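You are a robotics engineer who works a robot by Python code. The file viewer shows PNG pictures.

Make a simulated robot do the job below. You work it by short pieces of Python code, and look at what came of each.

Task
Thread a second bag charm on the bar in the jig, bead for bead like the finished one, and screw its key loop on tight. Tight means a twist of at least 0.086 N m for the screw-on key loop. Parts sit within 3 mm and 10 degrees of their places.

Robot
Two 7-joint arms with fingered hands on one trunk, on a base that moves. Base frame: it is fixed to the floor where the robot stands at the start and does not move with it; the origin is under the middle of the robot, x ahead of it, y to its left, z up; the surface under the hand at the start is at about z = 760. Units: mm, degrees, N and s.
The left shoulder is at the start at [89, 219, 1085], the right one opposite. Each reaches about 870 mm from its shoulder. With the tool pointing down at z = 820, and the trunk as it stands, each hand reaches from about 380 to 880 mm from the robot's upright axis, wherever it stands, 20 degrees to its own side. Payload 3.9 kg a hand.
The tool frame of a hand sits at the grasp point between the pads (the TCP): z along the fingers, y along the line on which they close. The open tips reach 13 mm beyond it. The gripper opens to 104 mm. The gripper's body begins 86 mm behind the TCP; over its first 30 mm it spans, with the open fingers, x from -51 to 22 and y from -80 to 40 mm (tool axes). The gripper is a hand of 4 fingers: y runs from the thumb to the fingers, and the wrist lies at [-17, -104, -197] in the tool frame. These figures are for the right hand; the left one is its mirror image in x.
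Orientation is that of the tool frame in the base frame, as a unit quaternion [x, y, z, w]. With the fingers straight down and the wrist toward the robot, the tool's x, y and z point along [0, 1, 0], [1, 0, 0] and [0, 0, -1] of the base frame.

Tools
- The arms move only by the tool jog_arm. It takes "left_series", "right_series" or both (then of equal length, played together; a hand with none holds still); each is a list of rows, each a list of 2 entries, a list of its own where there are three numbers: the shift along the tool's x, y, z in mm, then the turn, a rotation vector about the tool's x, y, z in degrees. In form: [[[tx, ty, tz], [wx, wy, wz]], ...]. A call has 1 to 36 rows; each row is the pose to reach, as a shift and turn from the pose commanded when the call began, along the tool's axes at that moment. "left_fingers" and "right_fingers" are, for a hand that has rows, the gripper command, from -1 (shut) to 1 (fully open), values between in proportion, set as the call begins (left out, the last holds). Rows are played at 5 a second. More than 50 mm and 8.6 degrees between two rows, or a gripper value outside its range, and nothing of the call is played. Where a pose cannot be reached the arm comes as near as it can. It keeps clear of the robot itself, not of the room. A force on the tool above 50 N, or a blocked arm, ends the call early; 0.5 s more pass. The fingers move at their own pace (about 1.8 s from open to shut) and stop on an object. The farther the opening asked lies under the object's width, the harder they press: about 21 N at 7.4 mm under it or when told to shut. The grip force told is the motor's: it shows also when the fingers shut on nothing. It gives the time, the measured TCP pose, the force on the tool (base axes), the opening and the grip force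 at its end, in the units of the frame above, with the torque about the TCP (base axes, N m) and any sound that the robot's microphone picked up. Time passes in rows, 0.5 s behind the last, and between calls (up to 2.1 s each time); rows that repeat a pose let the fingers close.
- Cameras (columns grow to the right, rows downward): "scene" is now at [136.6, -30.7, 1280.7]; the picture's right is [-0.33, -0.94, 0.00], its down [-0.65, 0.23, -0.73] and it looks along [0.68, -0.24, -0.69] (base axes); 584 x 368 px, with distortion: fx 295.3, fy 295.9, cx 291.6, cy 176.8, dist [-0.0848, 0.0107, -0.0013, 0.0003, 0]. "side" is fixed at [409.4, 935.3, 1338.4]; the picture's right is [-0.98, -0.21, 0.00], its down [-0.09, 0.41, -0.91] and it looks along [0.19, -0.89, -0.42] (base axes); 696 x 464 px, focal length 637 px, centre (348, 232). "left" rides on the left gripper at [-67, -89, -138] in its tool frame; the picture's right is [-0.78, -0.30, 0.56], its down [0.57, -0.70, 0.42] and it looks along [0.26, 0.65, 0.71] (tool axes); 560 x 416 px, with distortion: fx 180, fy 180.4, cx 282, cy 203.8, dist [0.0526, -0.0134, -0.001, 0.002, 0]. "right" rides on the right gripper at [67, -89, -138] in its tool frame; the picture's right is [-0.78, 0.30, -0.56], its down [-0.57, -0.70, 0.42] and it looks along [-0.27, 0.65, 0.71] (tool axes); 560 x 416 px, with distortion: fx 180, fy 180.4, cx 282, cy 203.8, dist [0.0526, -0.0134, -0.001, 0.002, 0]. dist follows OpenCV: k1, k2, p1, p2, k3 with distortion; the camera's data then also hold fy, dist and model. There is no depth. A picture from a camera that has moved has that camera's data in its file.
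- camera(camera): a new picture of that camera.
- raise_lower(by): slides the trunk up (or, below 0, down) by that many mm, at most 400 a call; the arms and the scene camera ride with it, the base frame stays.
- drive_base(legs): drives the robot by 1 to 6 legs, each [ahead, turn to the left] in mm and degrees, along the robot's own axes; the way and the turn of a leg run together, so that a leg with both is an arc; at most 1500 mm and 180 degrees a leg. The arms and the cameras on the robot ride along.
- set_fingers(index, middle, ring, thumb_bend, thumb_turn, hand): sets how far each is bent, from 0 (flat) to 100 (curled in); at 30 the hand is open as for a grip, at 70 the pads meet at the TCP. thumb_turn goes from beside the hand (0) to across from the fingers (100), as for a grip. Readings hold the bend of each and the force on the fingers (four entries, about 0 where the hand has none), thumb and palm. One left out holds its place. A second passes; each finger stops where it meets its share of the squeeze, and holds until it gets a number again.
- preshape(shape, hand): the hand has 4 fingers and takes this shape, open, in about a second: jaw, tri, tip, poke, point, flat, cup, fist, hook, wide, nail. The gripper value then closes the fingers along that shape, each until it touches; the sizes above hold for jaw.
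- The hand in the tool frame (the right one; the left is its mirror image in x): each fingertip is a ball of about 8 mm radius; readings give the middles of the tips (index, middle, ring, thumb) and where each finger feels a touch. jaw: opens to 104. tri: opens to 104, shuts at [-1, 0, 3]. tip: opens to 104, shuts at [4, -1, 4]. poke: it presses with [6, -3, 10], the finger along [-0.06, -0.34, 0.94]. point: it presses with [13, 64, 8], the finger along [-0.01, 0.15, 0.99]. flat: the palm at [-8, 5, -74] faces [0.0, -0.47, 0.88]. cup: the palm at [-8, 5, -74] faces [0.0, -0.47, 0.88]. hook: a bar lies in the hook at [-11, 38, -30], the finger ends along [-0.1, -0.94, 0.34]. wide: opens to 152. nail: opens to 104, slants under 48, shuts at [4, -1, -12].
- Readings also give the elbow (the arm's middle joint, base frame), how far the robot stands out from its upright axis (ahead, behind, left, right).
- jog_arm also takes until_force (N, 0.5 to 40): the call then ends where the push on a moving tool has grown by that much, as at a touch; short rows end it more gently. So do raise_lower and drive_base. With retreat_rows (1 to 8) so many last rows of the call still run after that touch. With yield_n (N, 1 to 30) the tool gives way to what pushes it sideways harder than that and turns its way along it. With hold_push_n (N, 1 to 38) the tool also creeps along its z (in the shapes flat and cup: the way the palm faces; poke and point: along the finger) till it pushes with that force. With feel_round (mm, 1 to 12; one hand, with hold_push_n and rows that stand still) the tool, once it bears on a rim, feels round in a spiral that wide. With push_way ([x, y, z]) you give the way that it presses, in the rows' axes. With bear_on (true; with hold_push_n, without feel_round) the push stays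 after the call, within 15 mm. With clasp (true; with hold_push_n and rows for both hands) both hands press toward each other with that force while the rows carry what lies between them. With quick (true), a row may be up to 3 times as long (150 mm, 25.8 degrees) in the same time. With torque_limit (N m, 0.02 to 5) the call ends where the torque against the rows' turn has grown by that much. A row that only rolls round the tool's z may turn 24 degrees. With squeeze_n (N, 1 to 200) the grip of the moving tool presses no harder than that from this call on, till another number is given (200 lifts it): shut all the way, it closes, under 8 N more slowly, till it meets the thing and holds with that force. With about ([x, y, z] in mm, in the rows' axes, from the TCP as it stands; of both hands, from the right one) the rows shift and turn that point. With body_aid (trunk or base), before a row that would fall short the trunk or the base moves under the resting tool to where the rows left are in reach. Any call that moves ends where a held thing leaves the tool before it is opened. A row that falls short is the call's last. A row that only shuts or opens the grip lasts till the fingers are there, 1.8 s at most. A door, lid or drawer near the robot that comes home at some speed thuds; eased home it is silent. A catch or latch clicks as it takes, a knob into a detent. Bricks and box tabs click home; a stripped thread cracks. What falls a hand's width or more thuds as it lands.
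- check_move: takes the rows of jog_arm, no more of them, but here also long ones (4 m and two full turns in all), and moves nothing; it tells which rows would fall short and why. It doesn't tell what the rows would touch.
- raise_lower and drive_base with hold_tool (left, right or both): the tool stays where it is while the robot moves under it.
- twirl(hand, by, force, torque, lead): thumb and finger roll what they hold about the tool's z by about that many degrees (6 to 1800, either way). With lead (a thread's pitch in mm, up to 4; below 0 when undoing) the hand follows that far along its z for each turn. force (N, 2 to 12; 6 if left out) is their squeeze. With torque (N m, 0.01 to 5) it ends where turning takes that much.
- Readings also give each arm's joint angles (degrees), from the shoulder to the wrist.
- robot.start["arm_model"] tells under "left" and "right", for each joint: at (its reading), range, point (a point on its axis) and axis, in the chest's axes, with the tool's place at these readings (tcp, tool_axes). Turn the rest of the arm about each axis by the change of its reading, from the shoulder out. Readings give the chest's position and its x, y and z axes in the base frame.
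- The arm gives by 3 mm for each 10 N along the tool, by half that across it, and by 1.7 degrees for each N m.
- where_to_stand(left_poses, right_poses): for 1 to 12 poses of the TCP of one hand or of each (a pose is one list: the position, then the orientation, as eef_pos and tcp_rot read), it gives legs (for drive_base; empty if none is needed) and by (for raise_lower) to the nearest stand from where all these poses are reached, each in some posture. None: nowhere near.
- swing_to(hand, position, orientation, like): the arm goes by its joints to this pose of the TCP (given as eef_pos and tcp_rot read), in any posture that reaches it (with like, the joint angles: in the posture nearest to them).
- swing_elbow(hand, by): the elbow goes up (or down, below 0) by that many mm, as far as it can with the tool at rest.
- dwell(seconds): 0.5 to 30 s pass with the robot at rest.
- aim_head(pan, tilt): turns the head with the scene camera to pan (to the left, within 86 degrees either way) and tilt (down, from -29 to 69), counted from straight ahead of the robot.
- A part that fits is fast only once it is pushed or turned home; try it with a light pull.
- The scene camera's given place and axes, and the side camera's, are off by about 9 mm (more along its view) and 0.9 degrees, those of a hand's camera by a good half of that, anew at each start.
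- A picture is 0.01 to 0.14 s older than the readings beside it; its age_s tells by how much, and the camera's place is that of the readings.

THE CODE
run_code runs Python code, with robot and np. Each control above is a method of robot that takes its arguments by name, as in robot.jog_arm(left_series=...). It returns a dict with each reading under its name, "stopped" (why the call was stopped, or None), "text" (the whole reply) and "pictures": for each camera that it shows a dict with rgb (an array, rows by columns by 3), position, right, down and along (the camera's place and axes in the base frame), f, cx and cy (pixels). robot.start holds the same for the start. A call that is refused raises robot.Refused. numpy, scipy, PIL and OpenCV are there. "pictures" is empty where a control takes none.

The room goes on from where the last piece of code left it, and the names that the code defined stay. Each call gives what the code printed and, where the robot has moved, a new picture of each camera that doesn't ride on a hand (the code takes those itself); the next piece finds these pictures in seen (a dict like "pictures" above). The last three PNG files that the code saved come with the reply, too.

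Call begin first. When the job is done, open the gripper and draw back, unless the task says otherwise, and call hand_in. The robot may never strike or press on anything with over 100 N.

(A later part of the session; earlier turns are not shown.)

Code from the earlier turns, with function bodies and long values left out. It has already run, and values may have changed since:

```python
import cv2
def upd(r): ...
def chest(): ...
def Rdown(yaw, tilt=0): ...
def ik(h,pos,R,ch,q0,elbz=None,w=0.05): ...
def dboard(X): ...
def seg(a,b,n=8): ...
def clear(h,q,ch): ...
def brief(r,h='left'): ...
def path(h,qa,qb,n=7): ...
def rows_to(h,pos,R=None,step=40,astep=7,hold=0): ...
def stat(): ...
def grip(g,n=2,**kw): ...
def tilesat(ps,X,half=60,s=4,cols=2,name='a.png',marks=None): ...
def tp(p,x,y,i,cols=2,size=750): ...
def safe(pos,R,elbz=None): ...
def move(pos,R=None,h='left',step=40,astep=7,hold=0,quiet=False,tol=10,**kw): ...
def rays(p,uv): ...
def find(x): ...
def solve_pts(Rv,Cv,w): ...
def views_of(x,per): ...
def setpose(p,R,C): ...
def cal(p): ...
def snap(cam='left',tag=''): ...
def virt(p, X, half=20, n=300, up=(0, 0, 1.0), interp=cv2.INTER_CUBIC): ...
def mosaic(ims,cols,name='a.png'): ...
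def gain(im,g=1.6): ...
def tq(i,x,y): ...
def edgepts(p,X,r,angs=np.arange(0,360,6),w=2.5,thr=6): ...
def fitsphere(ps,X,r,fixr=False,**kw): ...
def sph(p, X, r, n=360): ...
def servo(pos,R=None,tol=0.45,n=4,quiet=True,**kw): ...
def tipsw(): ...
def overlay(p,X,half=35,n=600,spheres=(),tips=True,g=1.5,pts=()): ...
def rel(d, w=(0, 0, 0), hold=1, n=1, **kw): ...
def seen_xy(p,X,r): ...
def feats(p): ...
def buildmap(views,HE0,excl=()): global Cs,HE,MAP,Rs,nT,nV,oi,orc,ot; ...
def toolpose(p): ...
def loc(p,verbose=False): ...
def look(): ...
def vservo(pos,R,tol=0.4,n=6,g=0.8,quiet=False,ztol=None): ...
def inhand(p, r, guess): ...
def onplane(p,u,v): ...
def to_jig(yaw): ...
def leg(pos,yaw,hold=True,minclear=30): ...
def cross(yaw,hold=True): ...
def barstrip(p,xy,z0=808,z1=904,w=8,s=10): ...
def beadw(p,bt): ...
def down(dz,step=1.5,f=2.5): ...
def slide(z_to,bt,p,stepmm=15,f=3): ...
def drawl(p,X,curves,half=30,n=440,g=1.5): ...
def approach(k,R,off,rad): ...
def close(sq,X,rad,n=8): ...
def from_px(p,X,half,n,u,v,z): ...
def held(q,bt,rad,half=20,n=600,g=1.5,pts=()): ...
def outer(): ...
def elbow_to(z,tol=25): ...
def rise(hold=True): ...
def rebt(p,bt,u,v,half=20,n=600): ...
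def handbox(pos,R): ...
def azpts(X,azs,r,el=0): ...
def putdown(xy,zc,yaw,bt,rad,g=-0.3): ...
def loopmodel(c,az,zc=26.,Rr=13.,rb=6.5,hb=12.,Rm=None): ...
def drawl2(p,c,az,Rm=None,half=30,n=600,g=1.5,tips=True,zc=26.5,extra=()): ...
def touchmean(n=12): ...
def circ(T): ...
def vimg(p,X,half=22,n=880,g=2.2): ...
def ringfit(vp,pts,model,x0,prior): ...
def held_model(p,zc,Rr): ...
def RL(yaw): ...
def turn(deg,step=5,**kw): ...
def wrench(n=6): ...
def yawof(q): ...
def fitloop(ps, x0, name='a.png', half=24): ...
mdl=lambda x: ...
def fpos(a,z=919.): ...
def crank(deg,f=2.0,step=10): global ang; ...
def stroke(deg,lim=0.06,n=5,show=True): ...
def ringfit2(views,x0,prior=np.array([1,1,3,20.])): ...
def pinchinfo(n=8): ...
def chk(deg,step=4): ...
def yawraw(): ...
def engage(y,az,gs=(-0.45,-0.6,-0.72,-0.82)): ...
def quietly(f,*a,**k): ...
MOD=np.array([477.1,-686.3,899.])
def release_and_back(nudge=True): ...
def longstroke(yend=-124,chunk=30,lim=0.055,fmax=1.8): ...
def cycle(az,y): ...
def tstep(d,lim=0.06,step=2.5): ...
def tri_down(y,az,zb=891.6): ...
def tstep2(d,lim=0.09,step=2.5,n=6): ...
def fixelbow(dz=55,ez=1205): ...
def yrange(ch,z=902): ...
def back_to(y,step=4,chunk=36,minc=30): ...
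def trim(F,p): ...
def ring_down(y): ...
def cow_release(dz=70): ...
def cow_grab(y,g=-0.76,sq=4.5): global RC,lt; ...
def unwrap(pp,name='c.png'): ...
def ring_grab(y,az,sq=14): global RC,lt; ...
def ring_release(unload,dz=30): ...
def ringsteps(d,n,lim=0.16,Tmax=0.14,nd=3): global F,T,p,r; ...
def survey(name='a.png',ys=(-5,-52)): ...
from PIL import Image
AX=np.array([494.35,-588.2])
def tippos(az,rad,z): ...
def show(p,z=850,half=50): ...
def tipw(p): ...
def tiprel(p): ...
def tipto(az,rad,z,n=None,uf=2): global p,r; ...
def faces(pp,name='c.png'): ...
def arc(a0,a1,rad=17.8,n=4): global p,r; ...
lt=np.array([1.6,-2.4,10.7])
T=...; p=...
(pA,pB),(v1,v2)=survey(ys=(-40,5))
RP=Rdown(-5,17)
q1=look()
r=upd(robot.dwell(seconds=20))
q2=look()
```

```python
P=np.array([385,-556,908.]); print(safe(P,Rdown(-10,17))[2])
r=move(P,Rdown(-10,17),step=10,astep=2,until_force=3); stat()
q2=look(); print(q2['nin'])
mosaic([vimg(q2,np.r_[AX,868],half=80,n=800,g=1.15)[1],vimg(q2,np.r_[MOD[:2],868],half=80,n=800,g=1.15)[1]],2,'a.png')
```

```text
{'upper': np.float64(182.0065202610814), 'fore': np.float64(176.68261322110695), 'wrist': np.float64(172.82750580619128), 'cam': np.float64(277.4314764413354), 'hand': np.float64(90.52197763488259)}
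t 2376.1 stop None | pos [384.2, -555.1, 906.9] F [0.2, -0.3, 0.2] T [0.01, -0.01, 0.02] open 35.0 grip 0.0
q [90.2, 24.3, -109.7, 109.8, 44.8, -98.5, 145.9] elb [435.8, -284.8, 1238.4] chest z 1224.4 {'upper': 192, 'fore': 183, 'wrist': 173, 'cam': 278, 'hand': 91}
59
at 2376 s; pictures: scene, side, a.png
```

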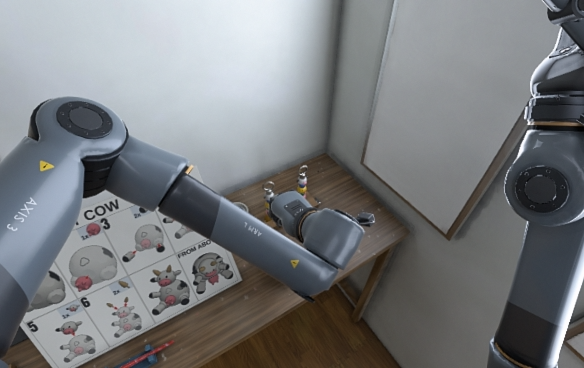

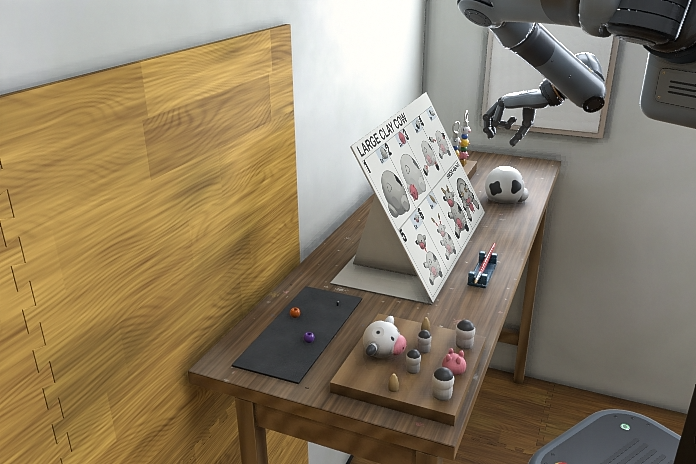

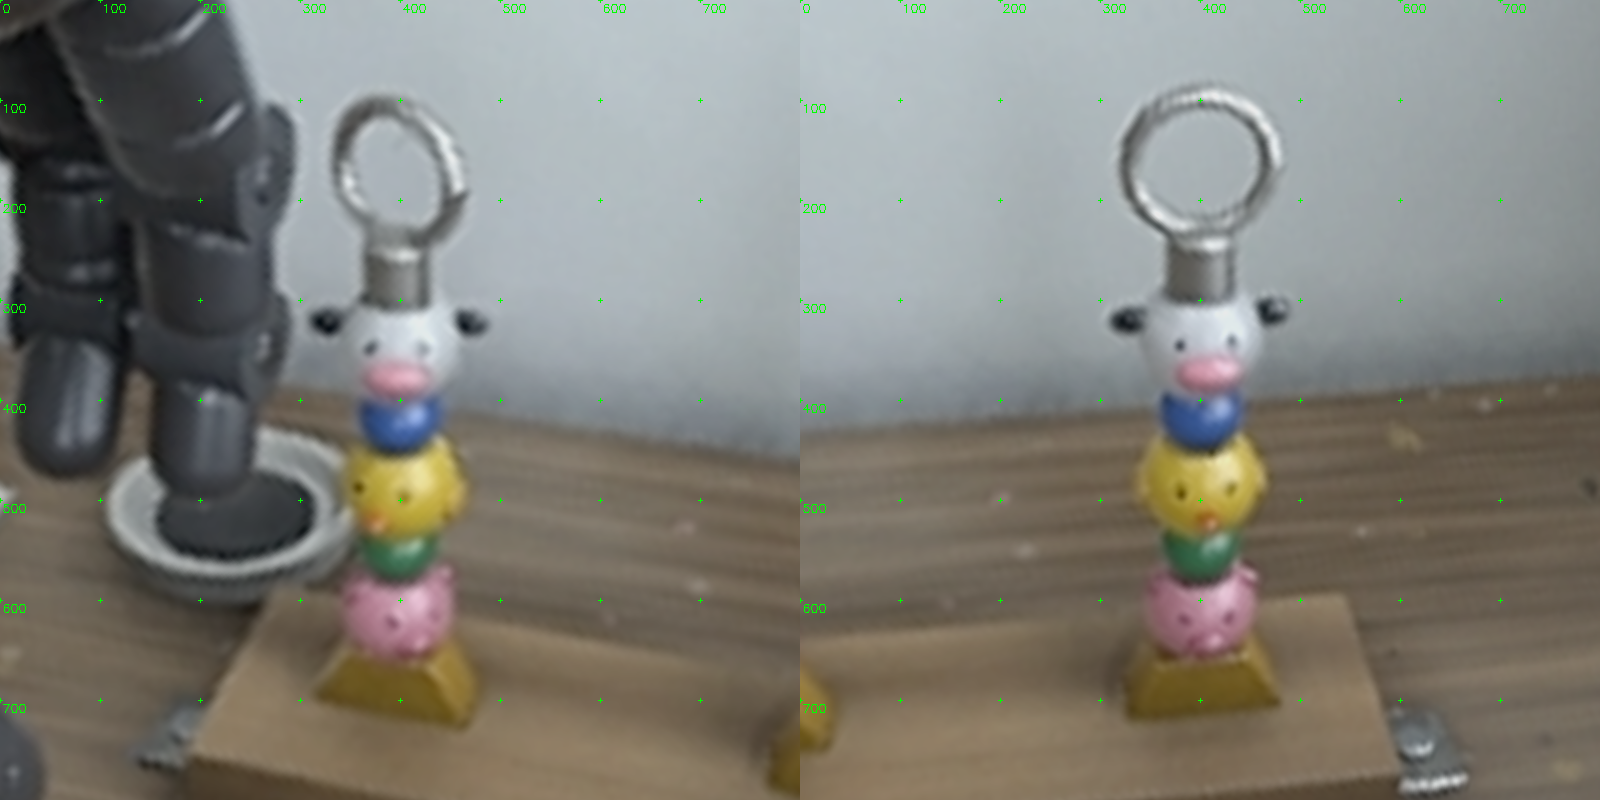

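```python
vq=vimg(q2,np.r_[AX,868],half=80,n=800,g=1.15)[0]
x=ringfit2([(vq,[(385,103),(340,150),(350,205),(400,240),(445,232),(460,190),(435,125)])],np.r_[AX,890.3,-118])
r=rel([-15,0,110],n=8,until_force=3); stat()
P=np.array([330,-520,1040.]); print(safe(P,Rdown(-15,10))[:3])
r=move(P,Rdown(-15,10),step=15,astep=3); stat()
r=upd(robot.preshape(shape='jaw',hand='left')); r=grip(1,6,squeeze_n=200); print(r['left_opening'],r['right_opening'],r['left_force'],r['right_force'])
q3=look(); Image.fromarray(cv2.resize(q3['rgb'],None,fx=2,fy=2,interpolation=cv2.INTER_CUBIC)).save('a.png')
s0=robot.start['pictures']['side']['rgb']; s1=robot.camera(camera='side')['pictures']['side']['rgb']
Image.fromarray(np.hstack([cv2.resize(s[70:440,180:580],None,fx=2.3,fy=2.3,interpolation=cv2.INTER_CUBIC) for s in (s0,s1)])).save('b.png')
```

```text
[ 494.24 -588.13  889.77 -112.86] [0.99 0.52 0.73 5.74] rms 0.3373980959114375
q [100.8, 30.7, -99.9, 118.9, 56.6, -104.2, 141.6] elb [438.4, -271.5, 1303.2] chest z 1221.6 {'upper': 248, 'fore': 244, 'wrist': 230, 'cam': 332, 'hand': 135}
(np.float64(0.00012768651054522124), np.float64(158.52373173837103), {'upper': np.float64(242.31139307148436), 'fore': np.float64(251.23766455790877), 'wrist': np.float64(255.96669233786037), 'cam': np.float64(357.3963385885449), 'hand': np.float64(158.52373173837103)})
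t 2382.5 stop None | pos [329.7, -520.3, 1041.5] F [0.0, 0.9, -0.3] T [0.01, -0.03, 0.0] open 35.0 grip 0.1
q [104.7, 37.2, -96.0, 130.7, 63.4, -101.0, 141.4] elb [449.2, -245.5, 1335.6] chest z 1223.8 {'upper': 275, 'fore': 277, 'wrist': 257, 'cam': 359, 'hand': 160}
102.7 104.0 [0.4, -0.7, 0.2] [0.0, -0.1, -0.9]
at 2385 s; pictures: scene, side, a.png, b.png
```

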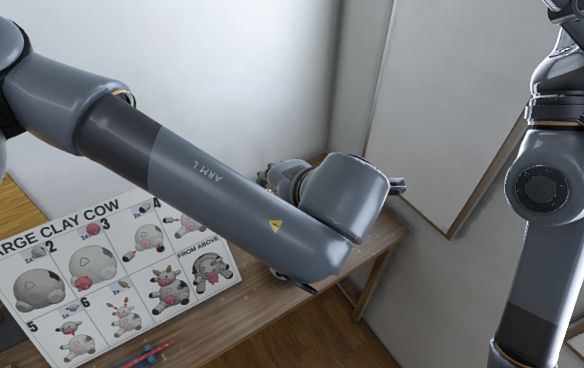

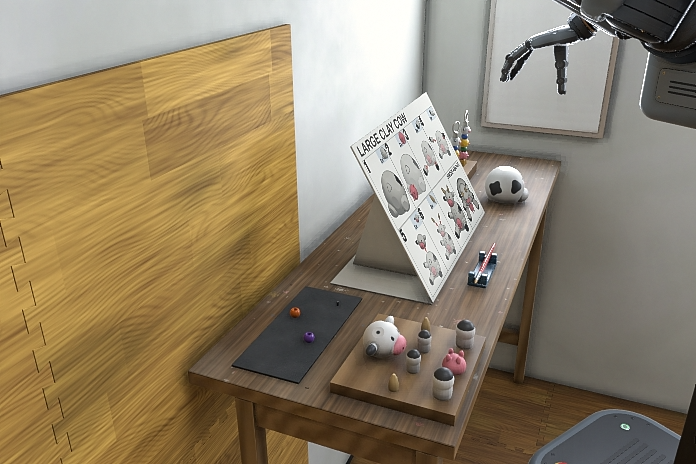

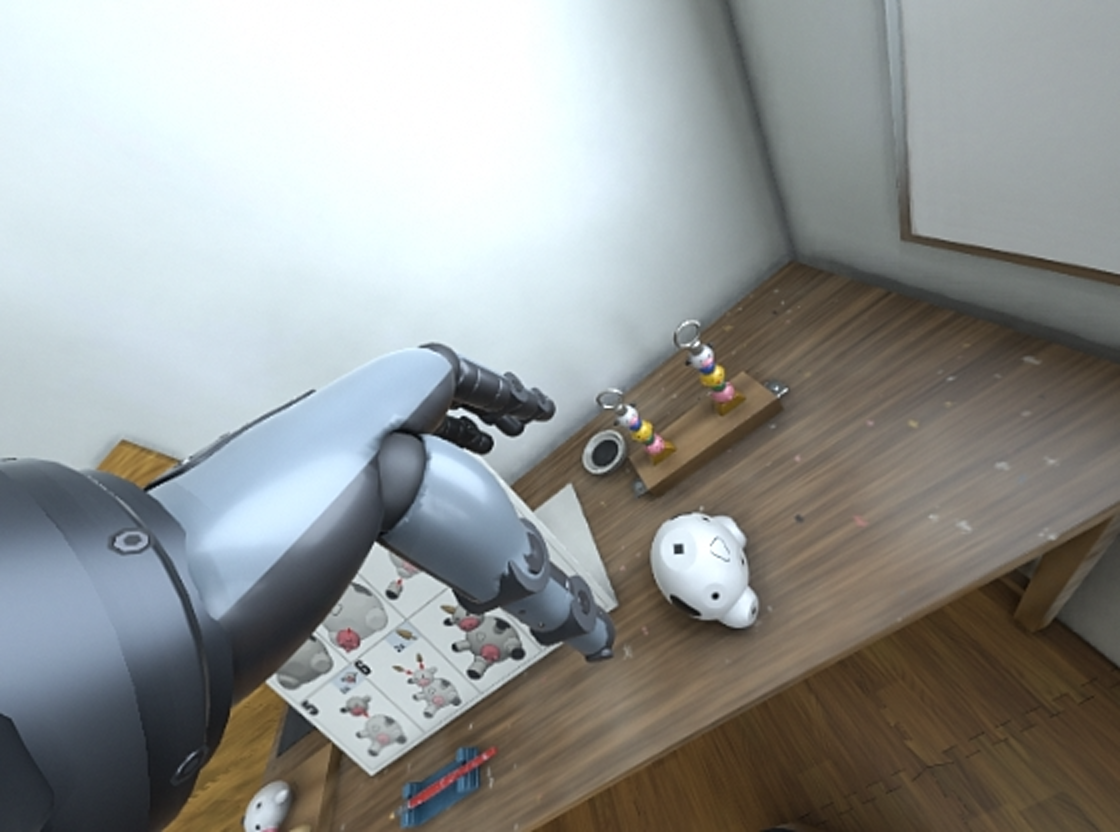

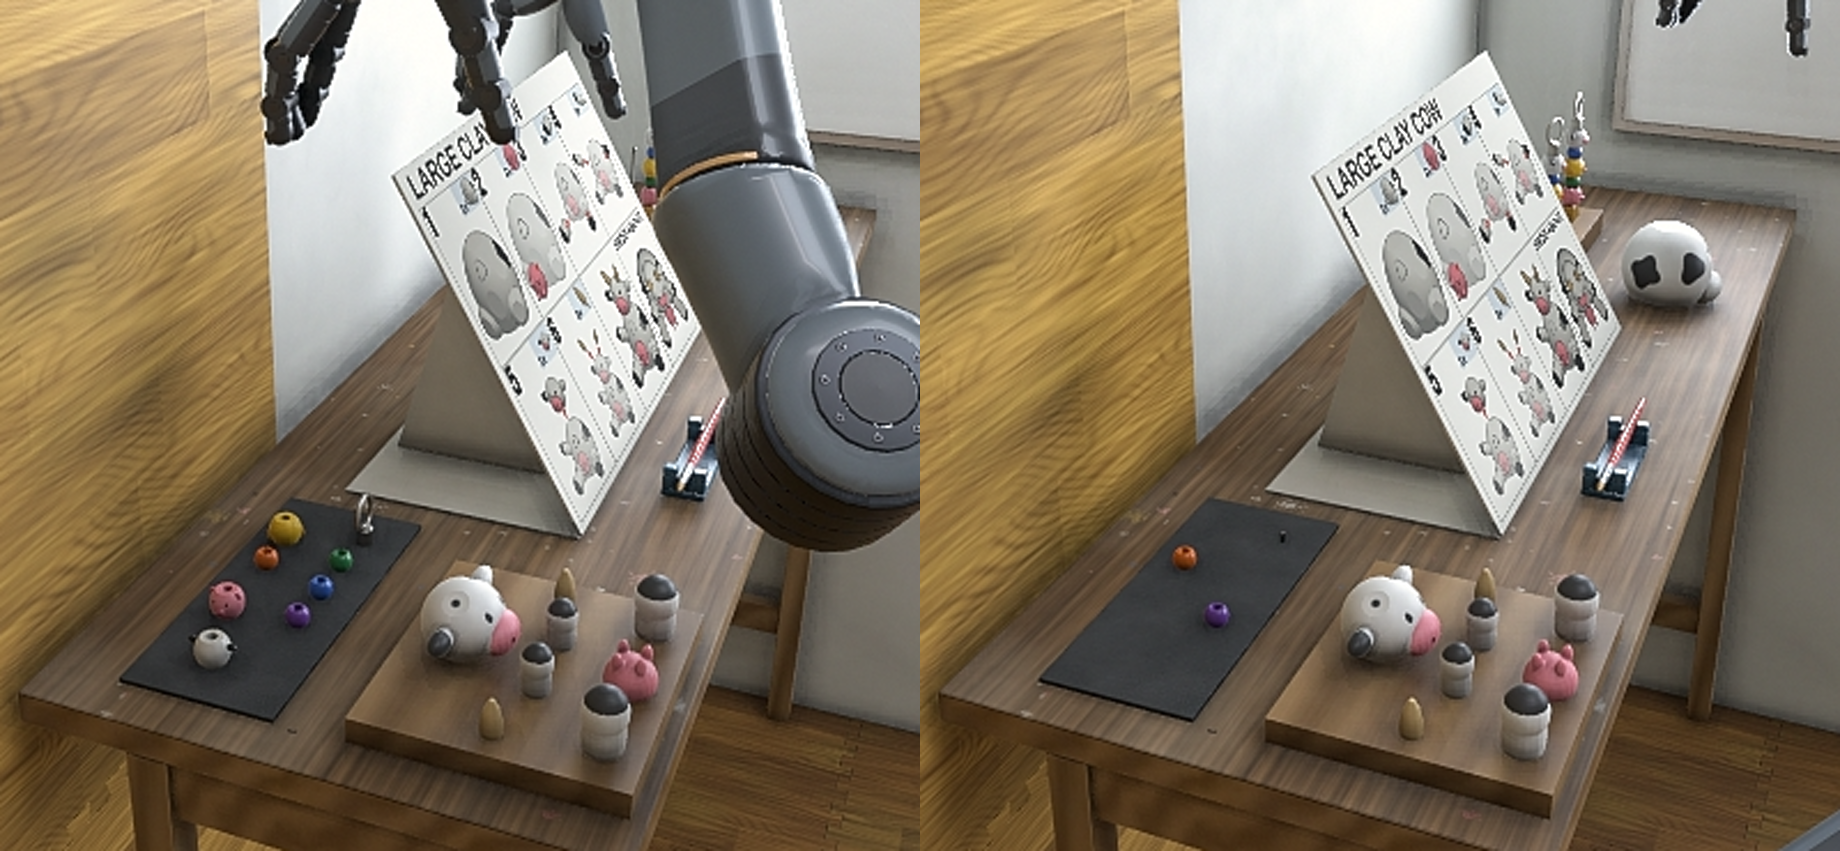

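```python
r=move(np.array([440,-570,1020.]),Rdown(0),step=20,astep=3)
r=move(np.array([490,-590,980.]),Rdown(5),step=12,astep=2,until_force=3); stat()
q4=look(); print(q4['nin'])
mosaic([drawl2(pB,np.r_[AX,890.3],-120,half=26,n=560,g=1.1,tips=False,zc=26.4)]+[drawl2(q4,np.r_[AX,890.3],a,half=26,n=560,g=1.1,tips=False,zc=26.4) for a in (-120,-112)],3,'a.png'); faces([pB,q4])
```

```text
t 2386.6 stop None | pos [441.4, -570.5, 1018.1] F [0.3, 0.7, 0.2] T [0.03, 0.01, -0.04] open 102.7 grip 0.1
t 2389.5 stop None | pos [489.8, -589.2, 980.6] F [-0.4, 0.1, 0.6] T [-0.01, -0.01, -0.02] open 102.7 grip 0.1
q [95.5, 34.8, -98.8, 95.1, 67.6, -87.8, 129.1] elb [454.9, -253.5, 1287.4] chest z 1221.9 {'upper': 223, 'fore': 179, 'wrist': 136, 'cam': 244, 'hand': 83}
88
at 2390 s; pictures: scene, side, a.png, c.png
```

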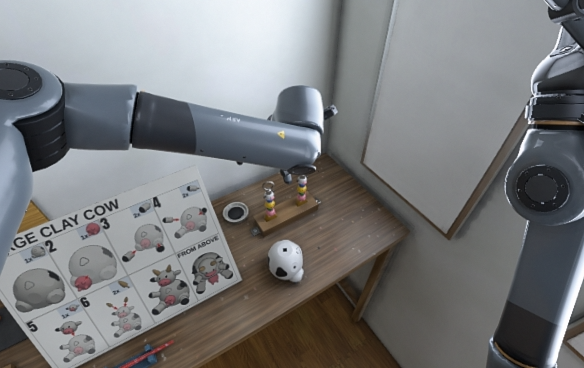

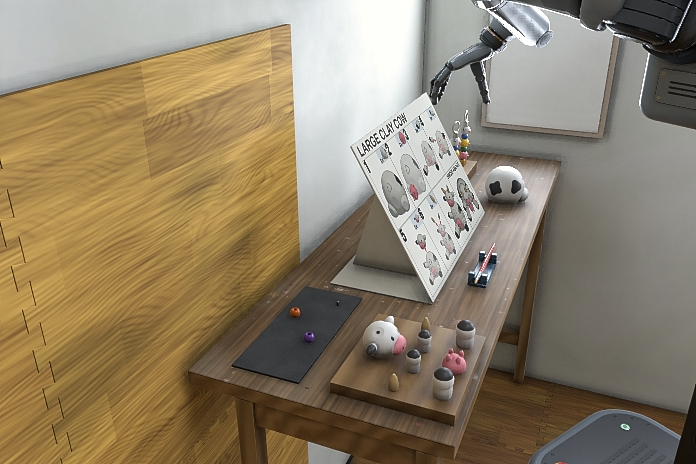

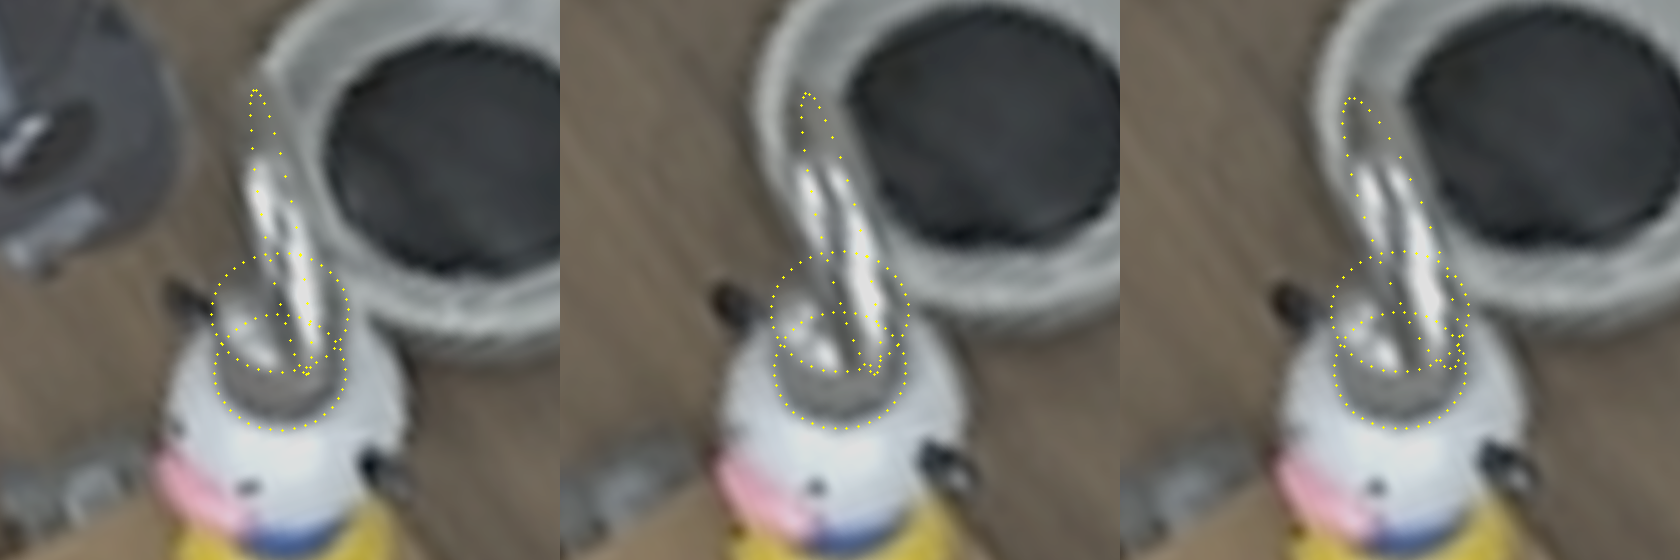

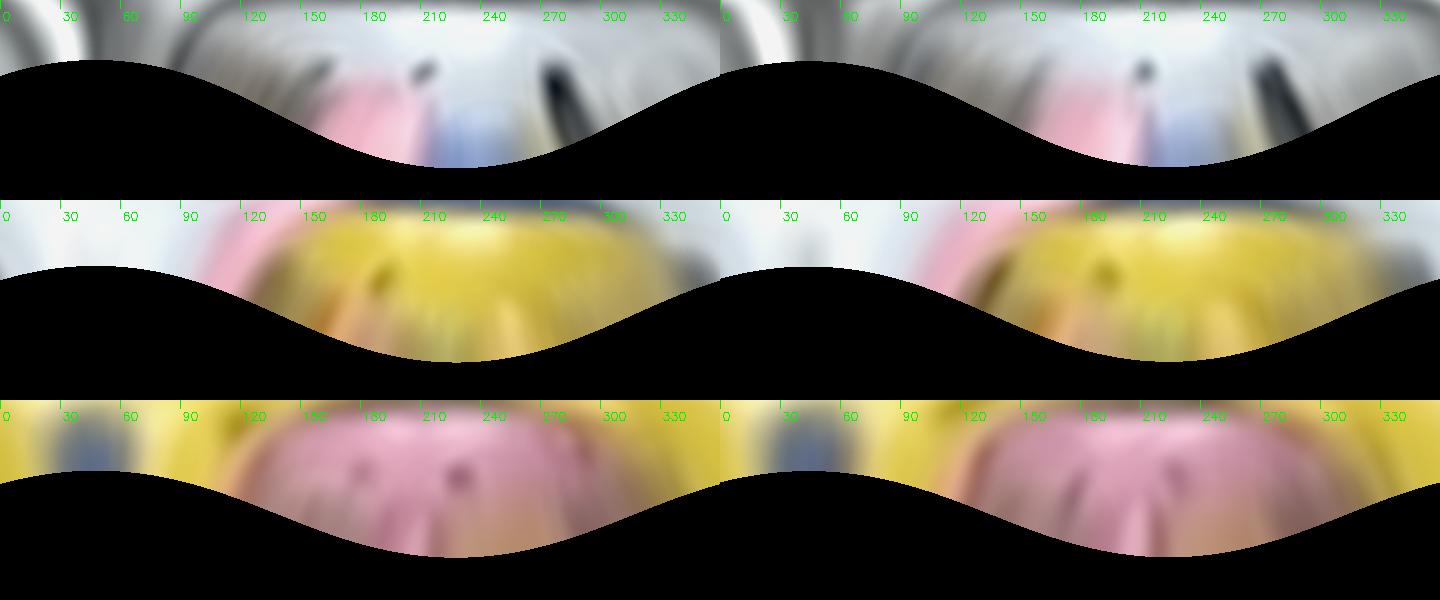

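```python
r=move(np.array([450,-575,1030.]),Rdown(0),step=15,astep=3)
r=move(np.array([330,-560,1045.]),Rdown(-10,8),step=20,astep=3); stat()
r=upd(robot.dwell(seconds=2)); print(r['left_opening'],r['left_mean force'],r['left_finger forces'])
q5=look(); Image.fromarray(cv2.resize(q5['rgb'],None,fx=2,fy=2,interpolation=cv2.INTER_CUBIC)).save('a.png')
```

```text
t 2391.0 stop None | pos [448.8, -573.6, 1029.2] F [-0.2, 0.9, 0.5] T [0.0, 0.0, 0.02] open 102.7 grip 0.0
t 2392.9 stop None | pos [331.1, -561.3, 1046.5] F [0.4, 0.0, -0.1] T [-0.01, 0.0, 0.01] open 102.7 grip 0.0
q [105.9, 31.6, -93.7, 119.7, 69.3, -100.2, 140.0] elb [433.6, -273.8, 1333.9] chest z 1220.7 {'upper': 277, 'fore': 282, 'wrist': 268, 'cam': 372, 'hand': 173}
102.7 [0.04, -0.09, 0.05] [0.0, 0.0, 0.0, 0.0, 0.0, 0.0]
at 2395 s; pictures: scene, side, a.png
```

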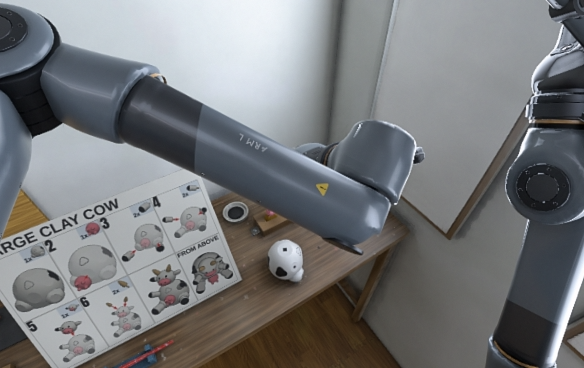

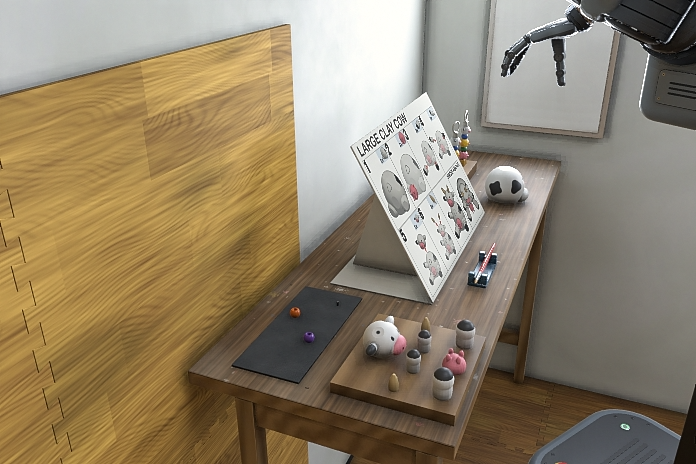

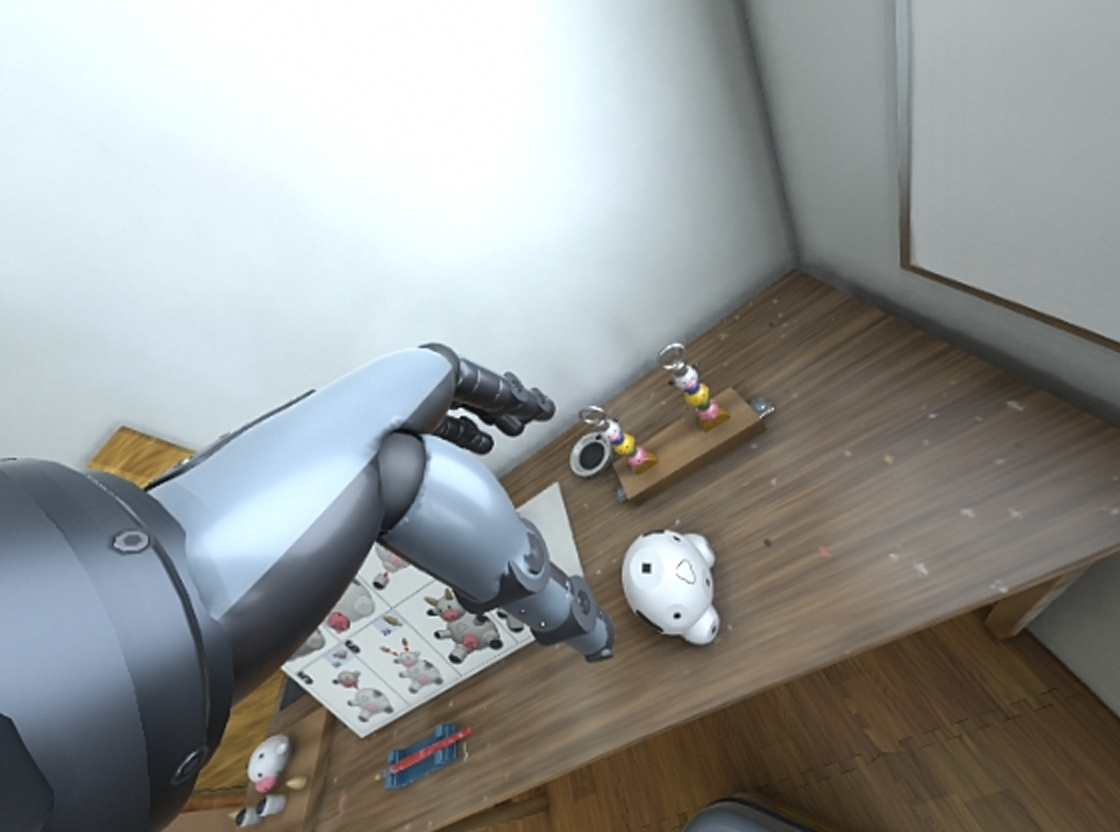

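Request:
hand_in()

```text
Handed in.
```

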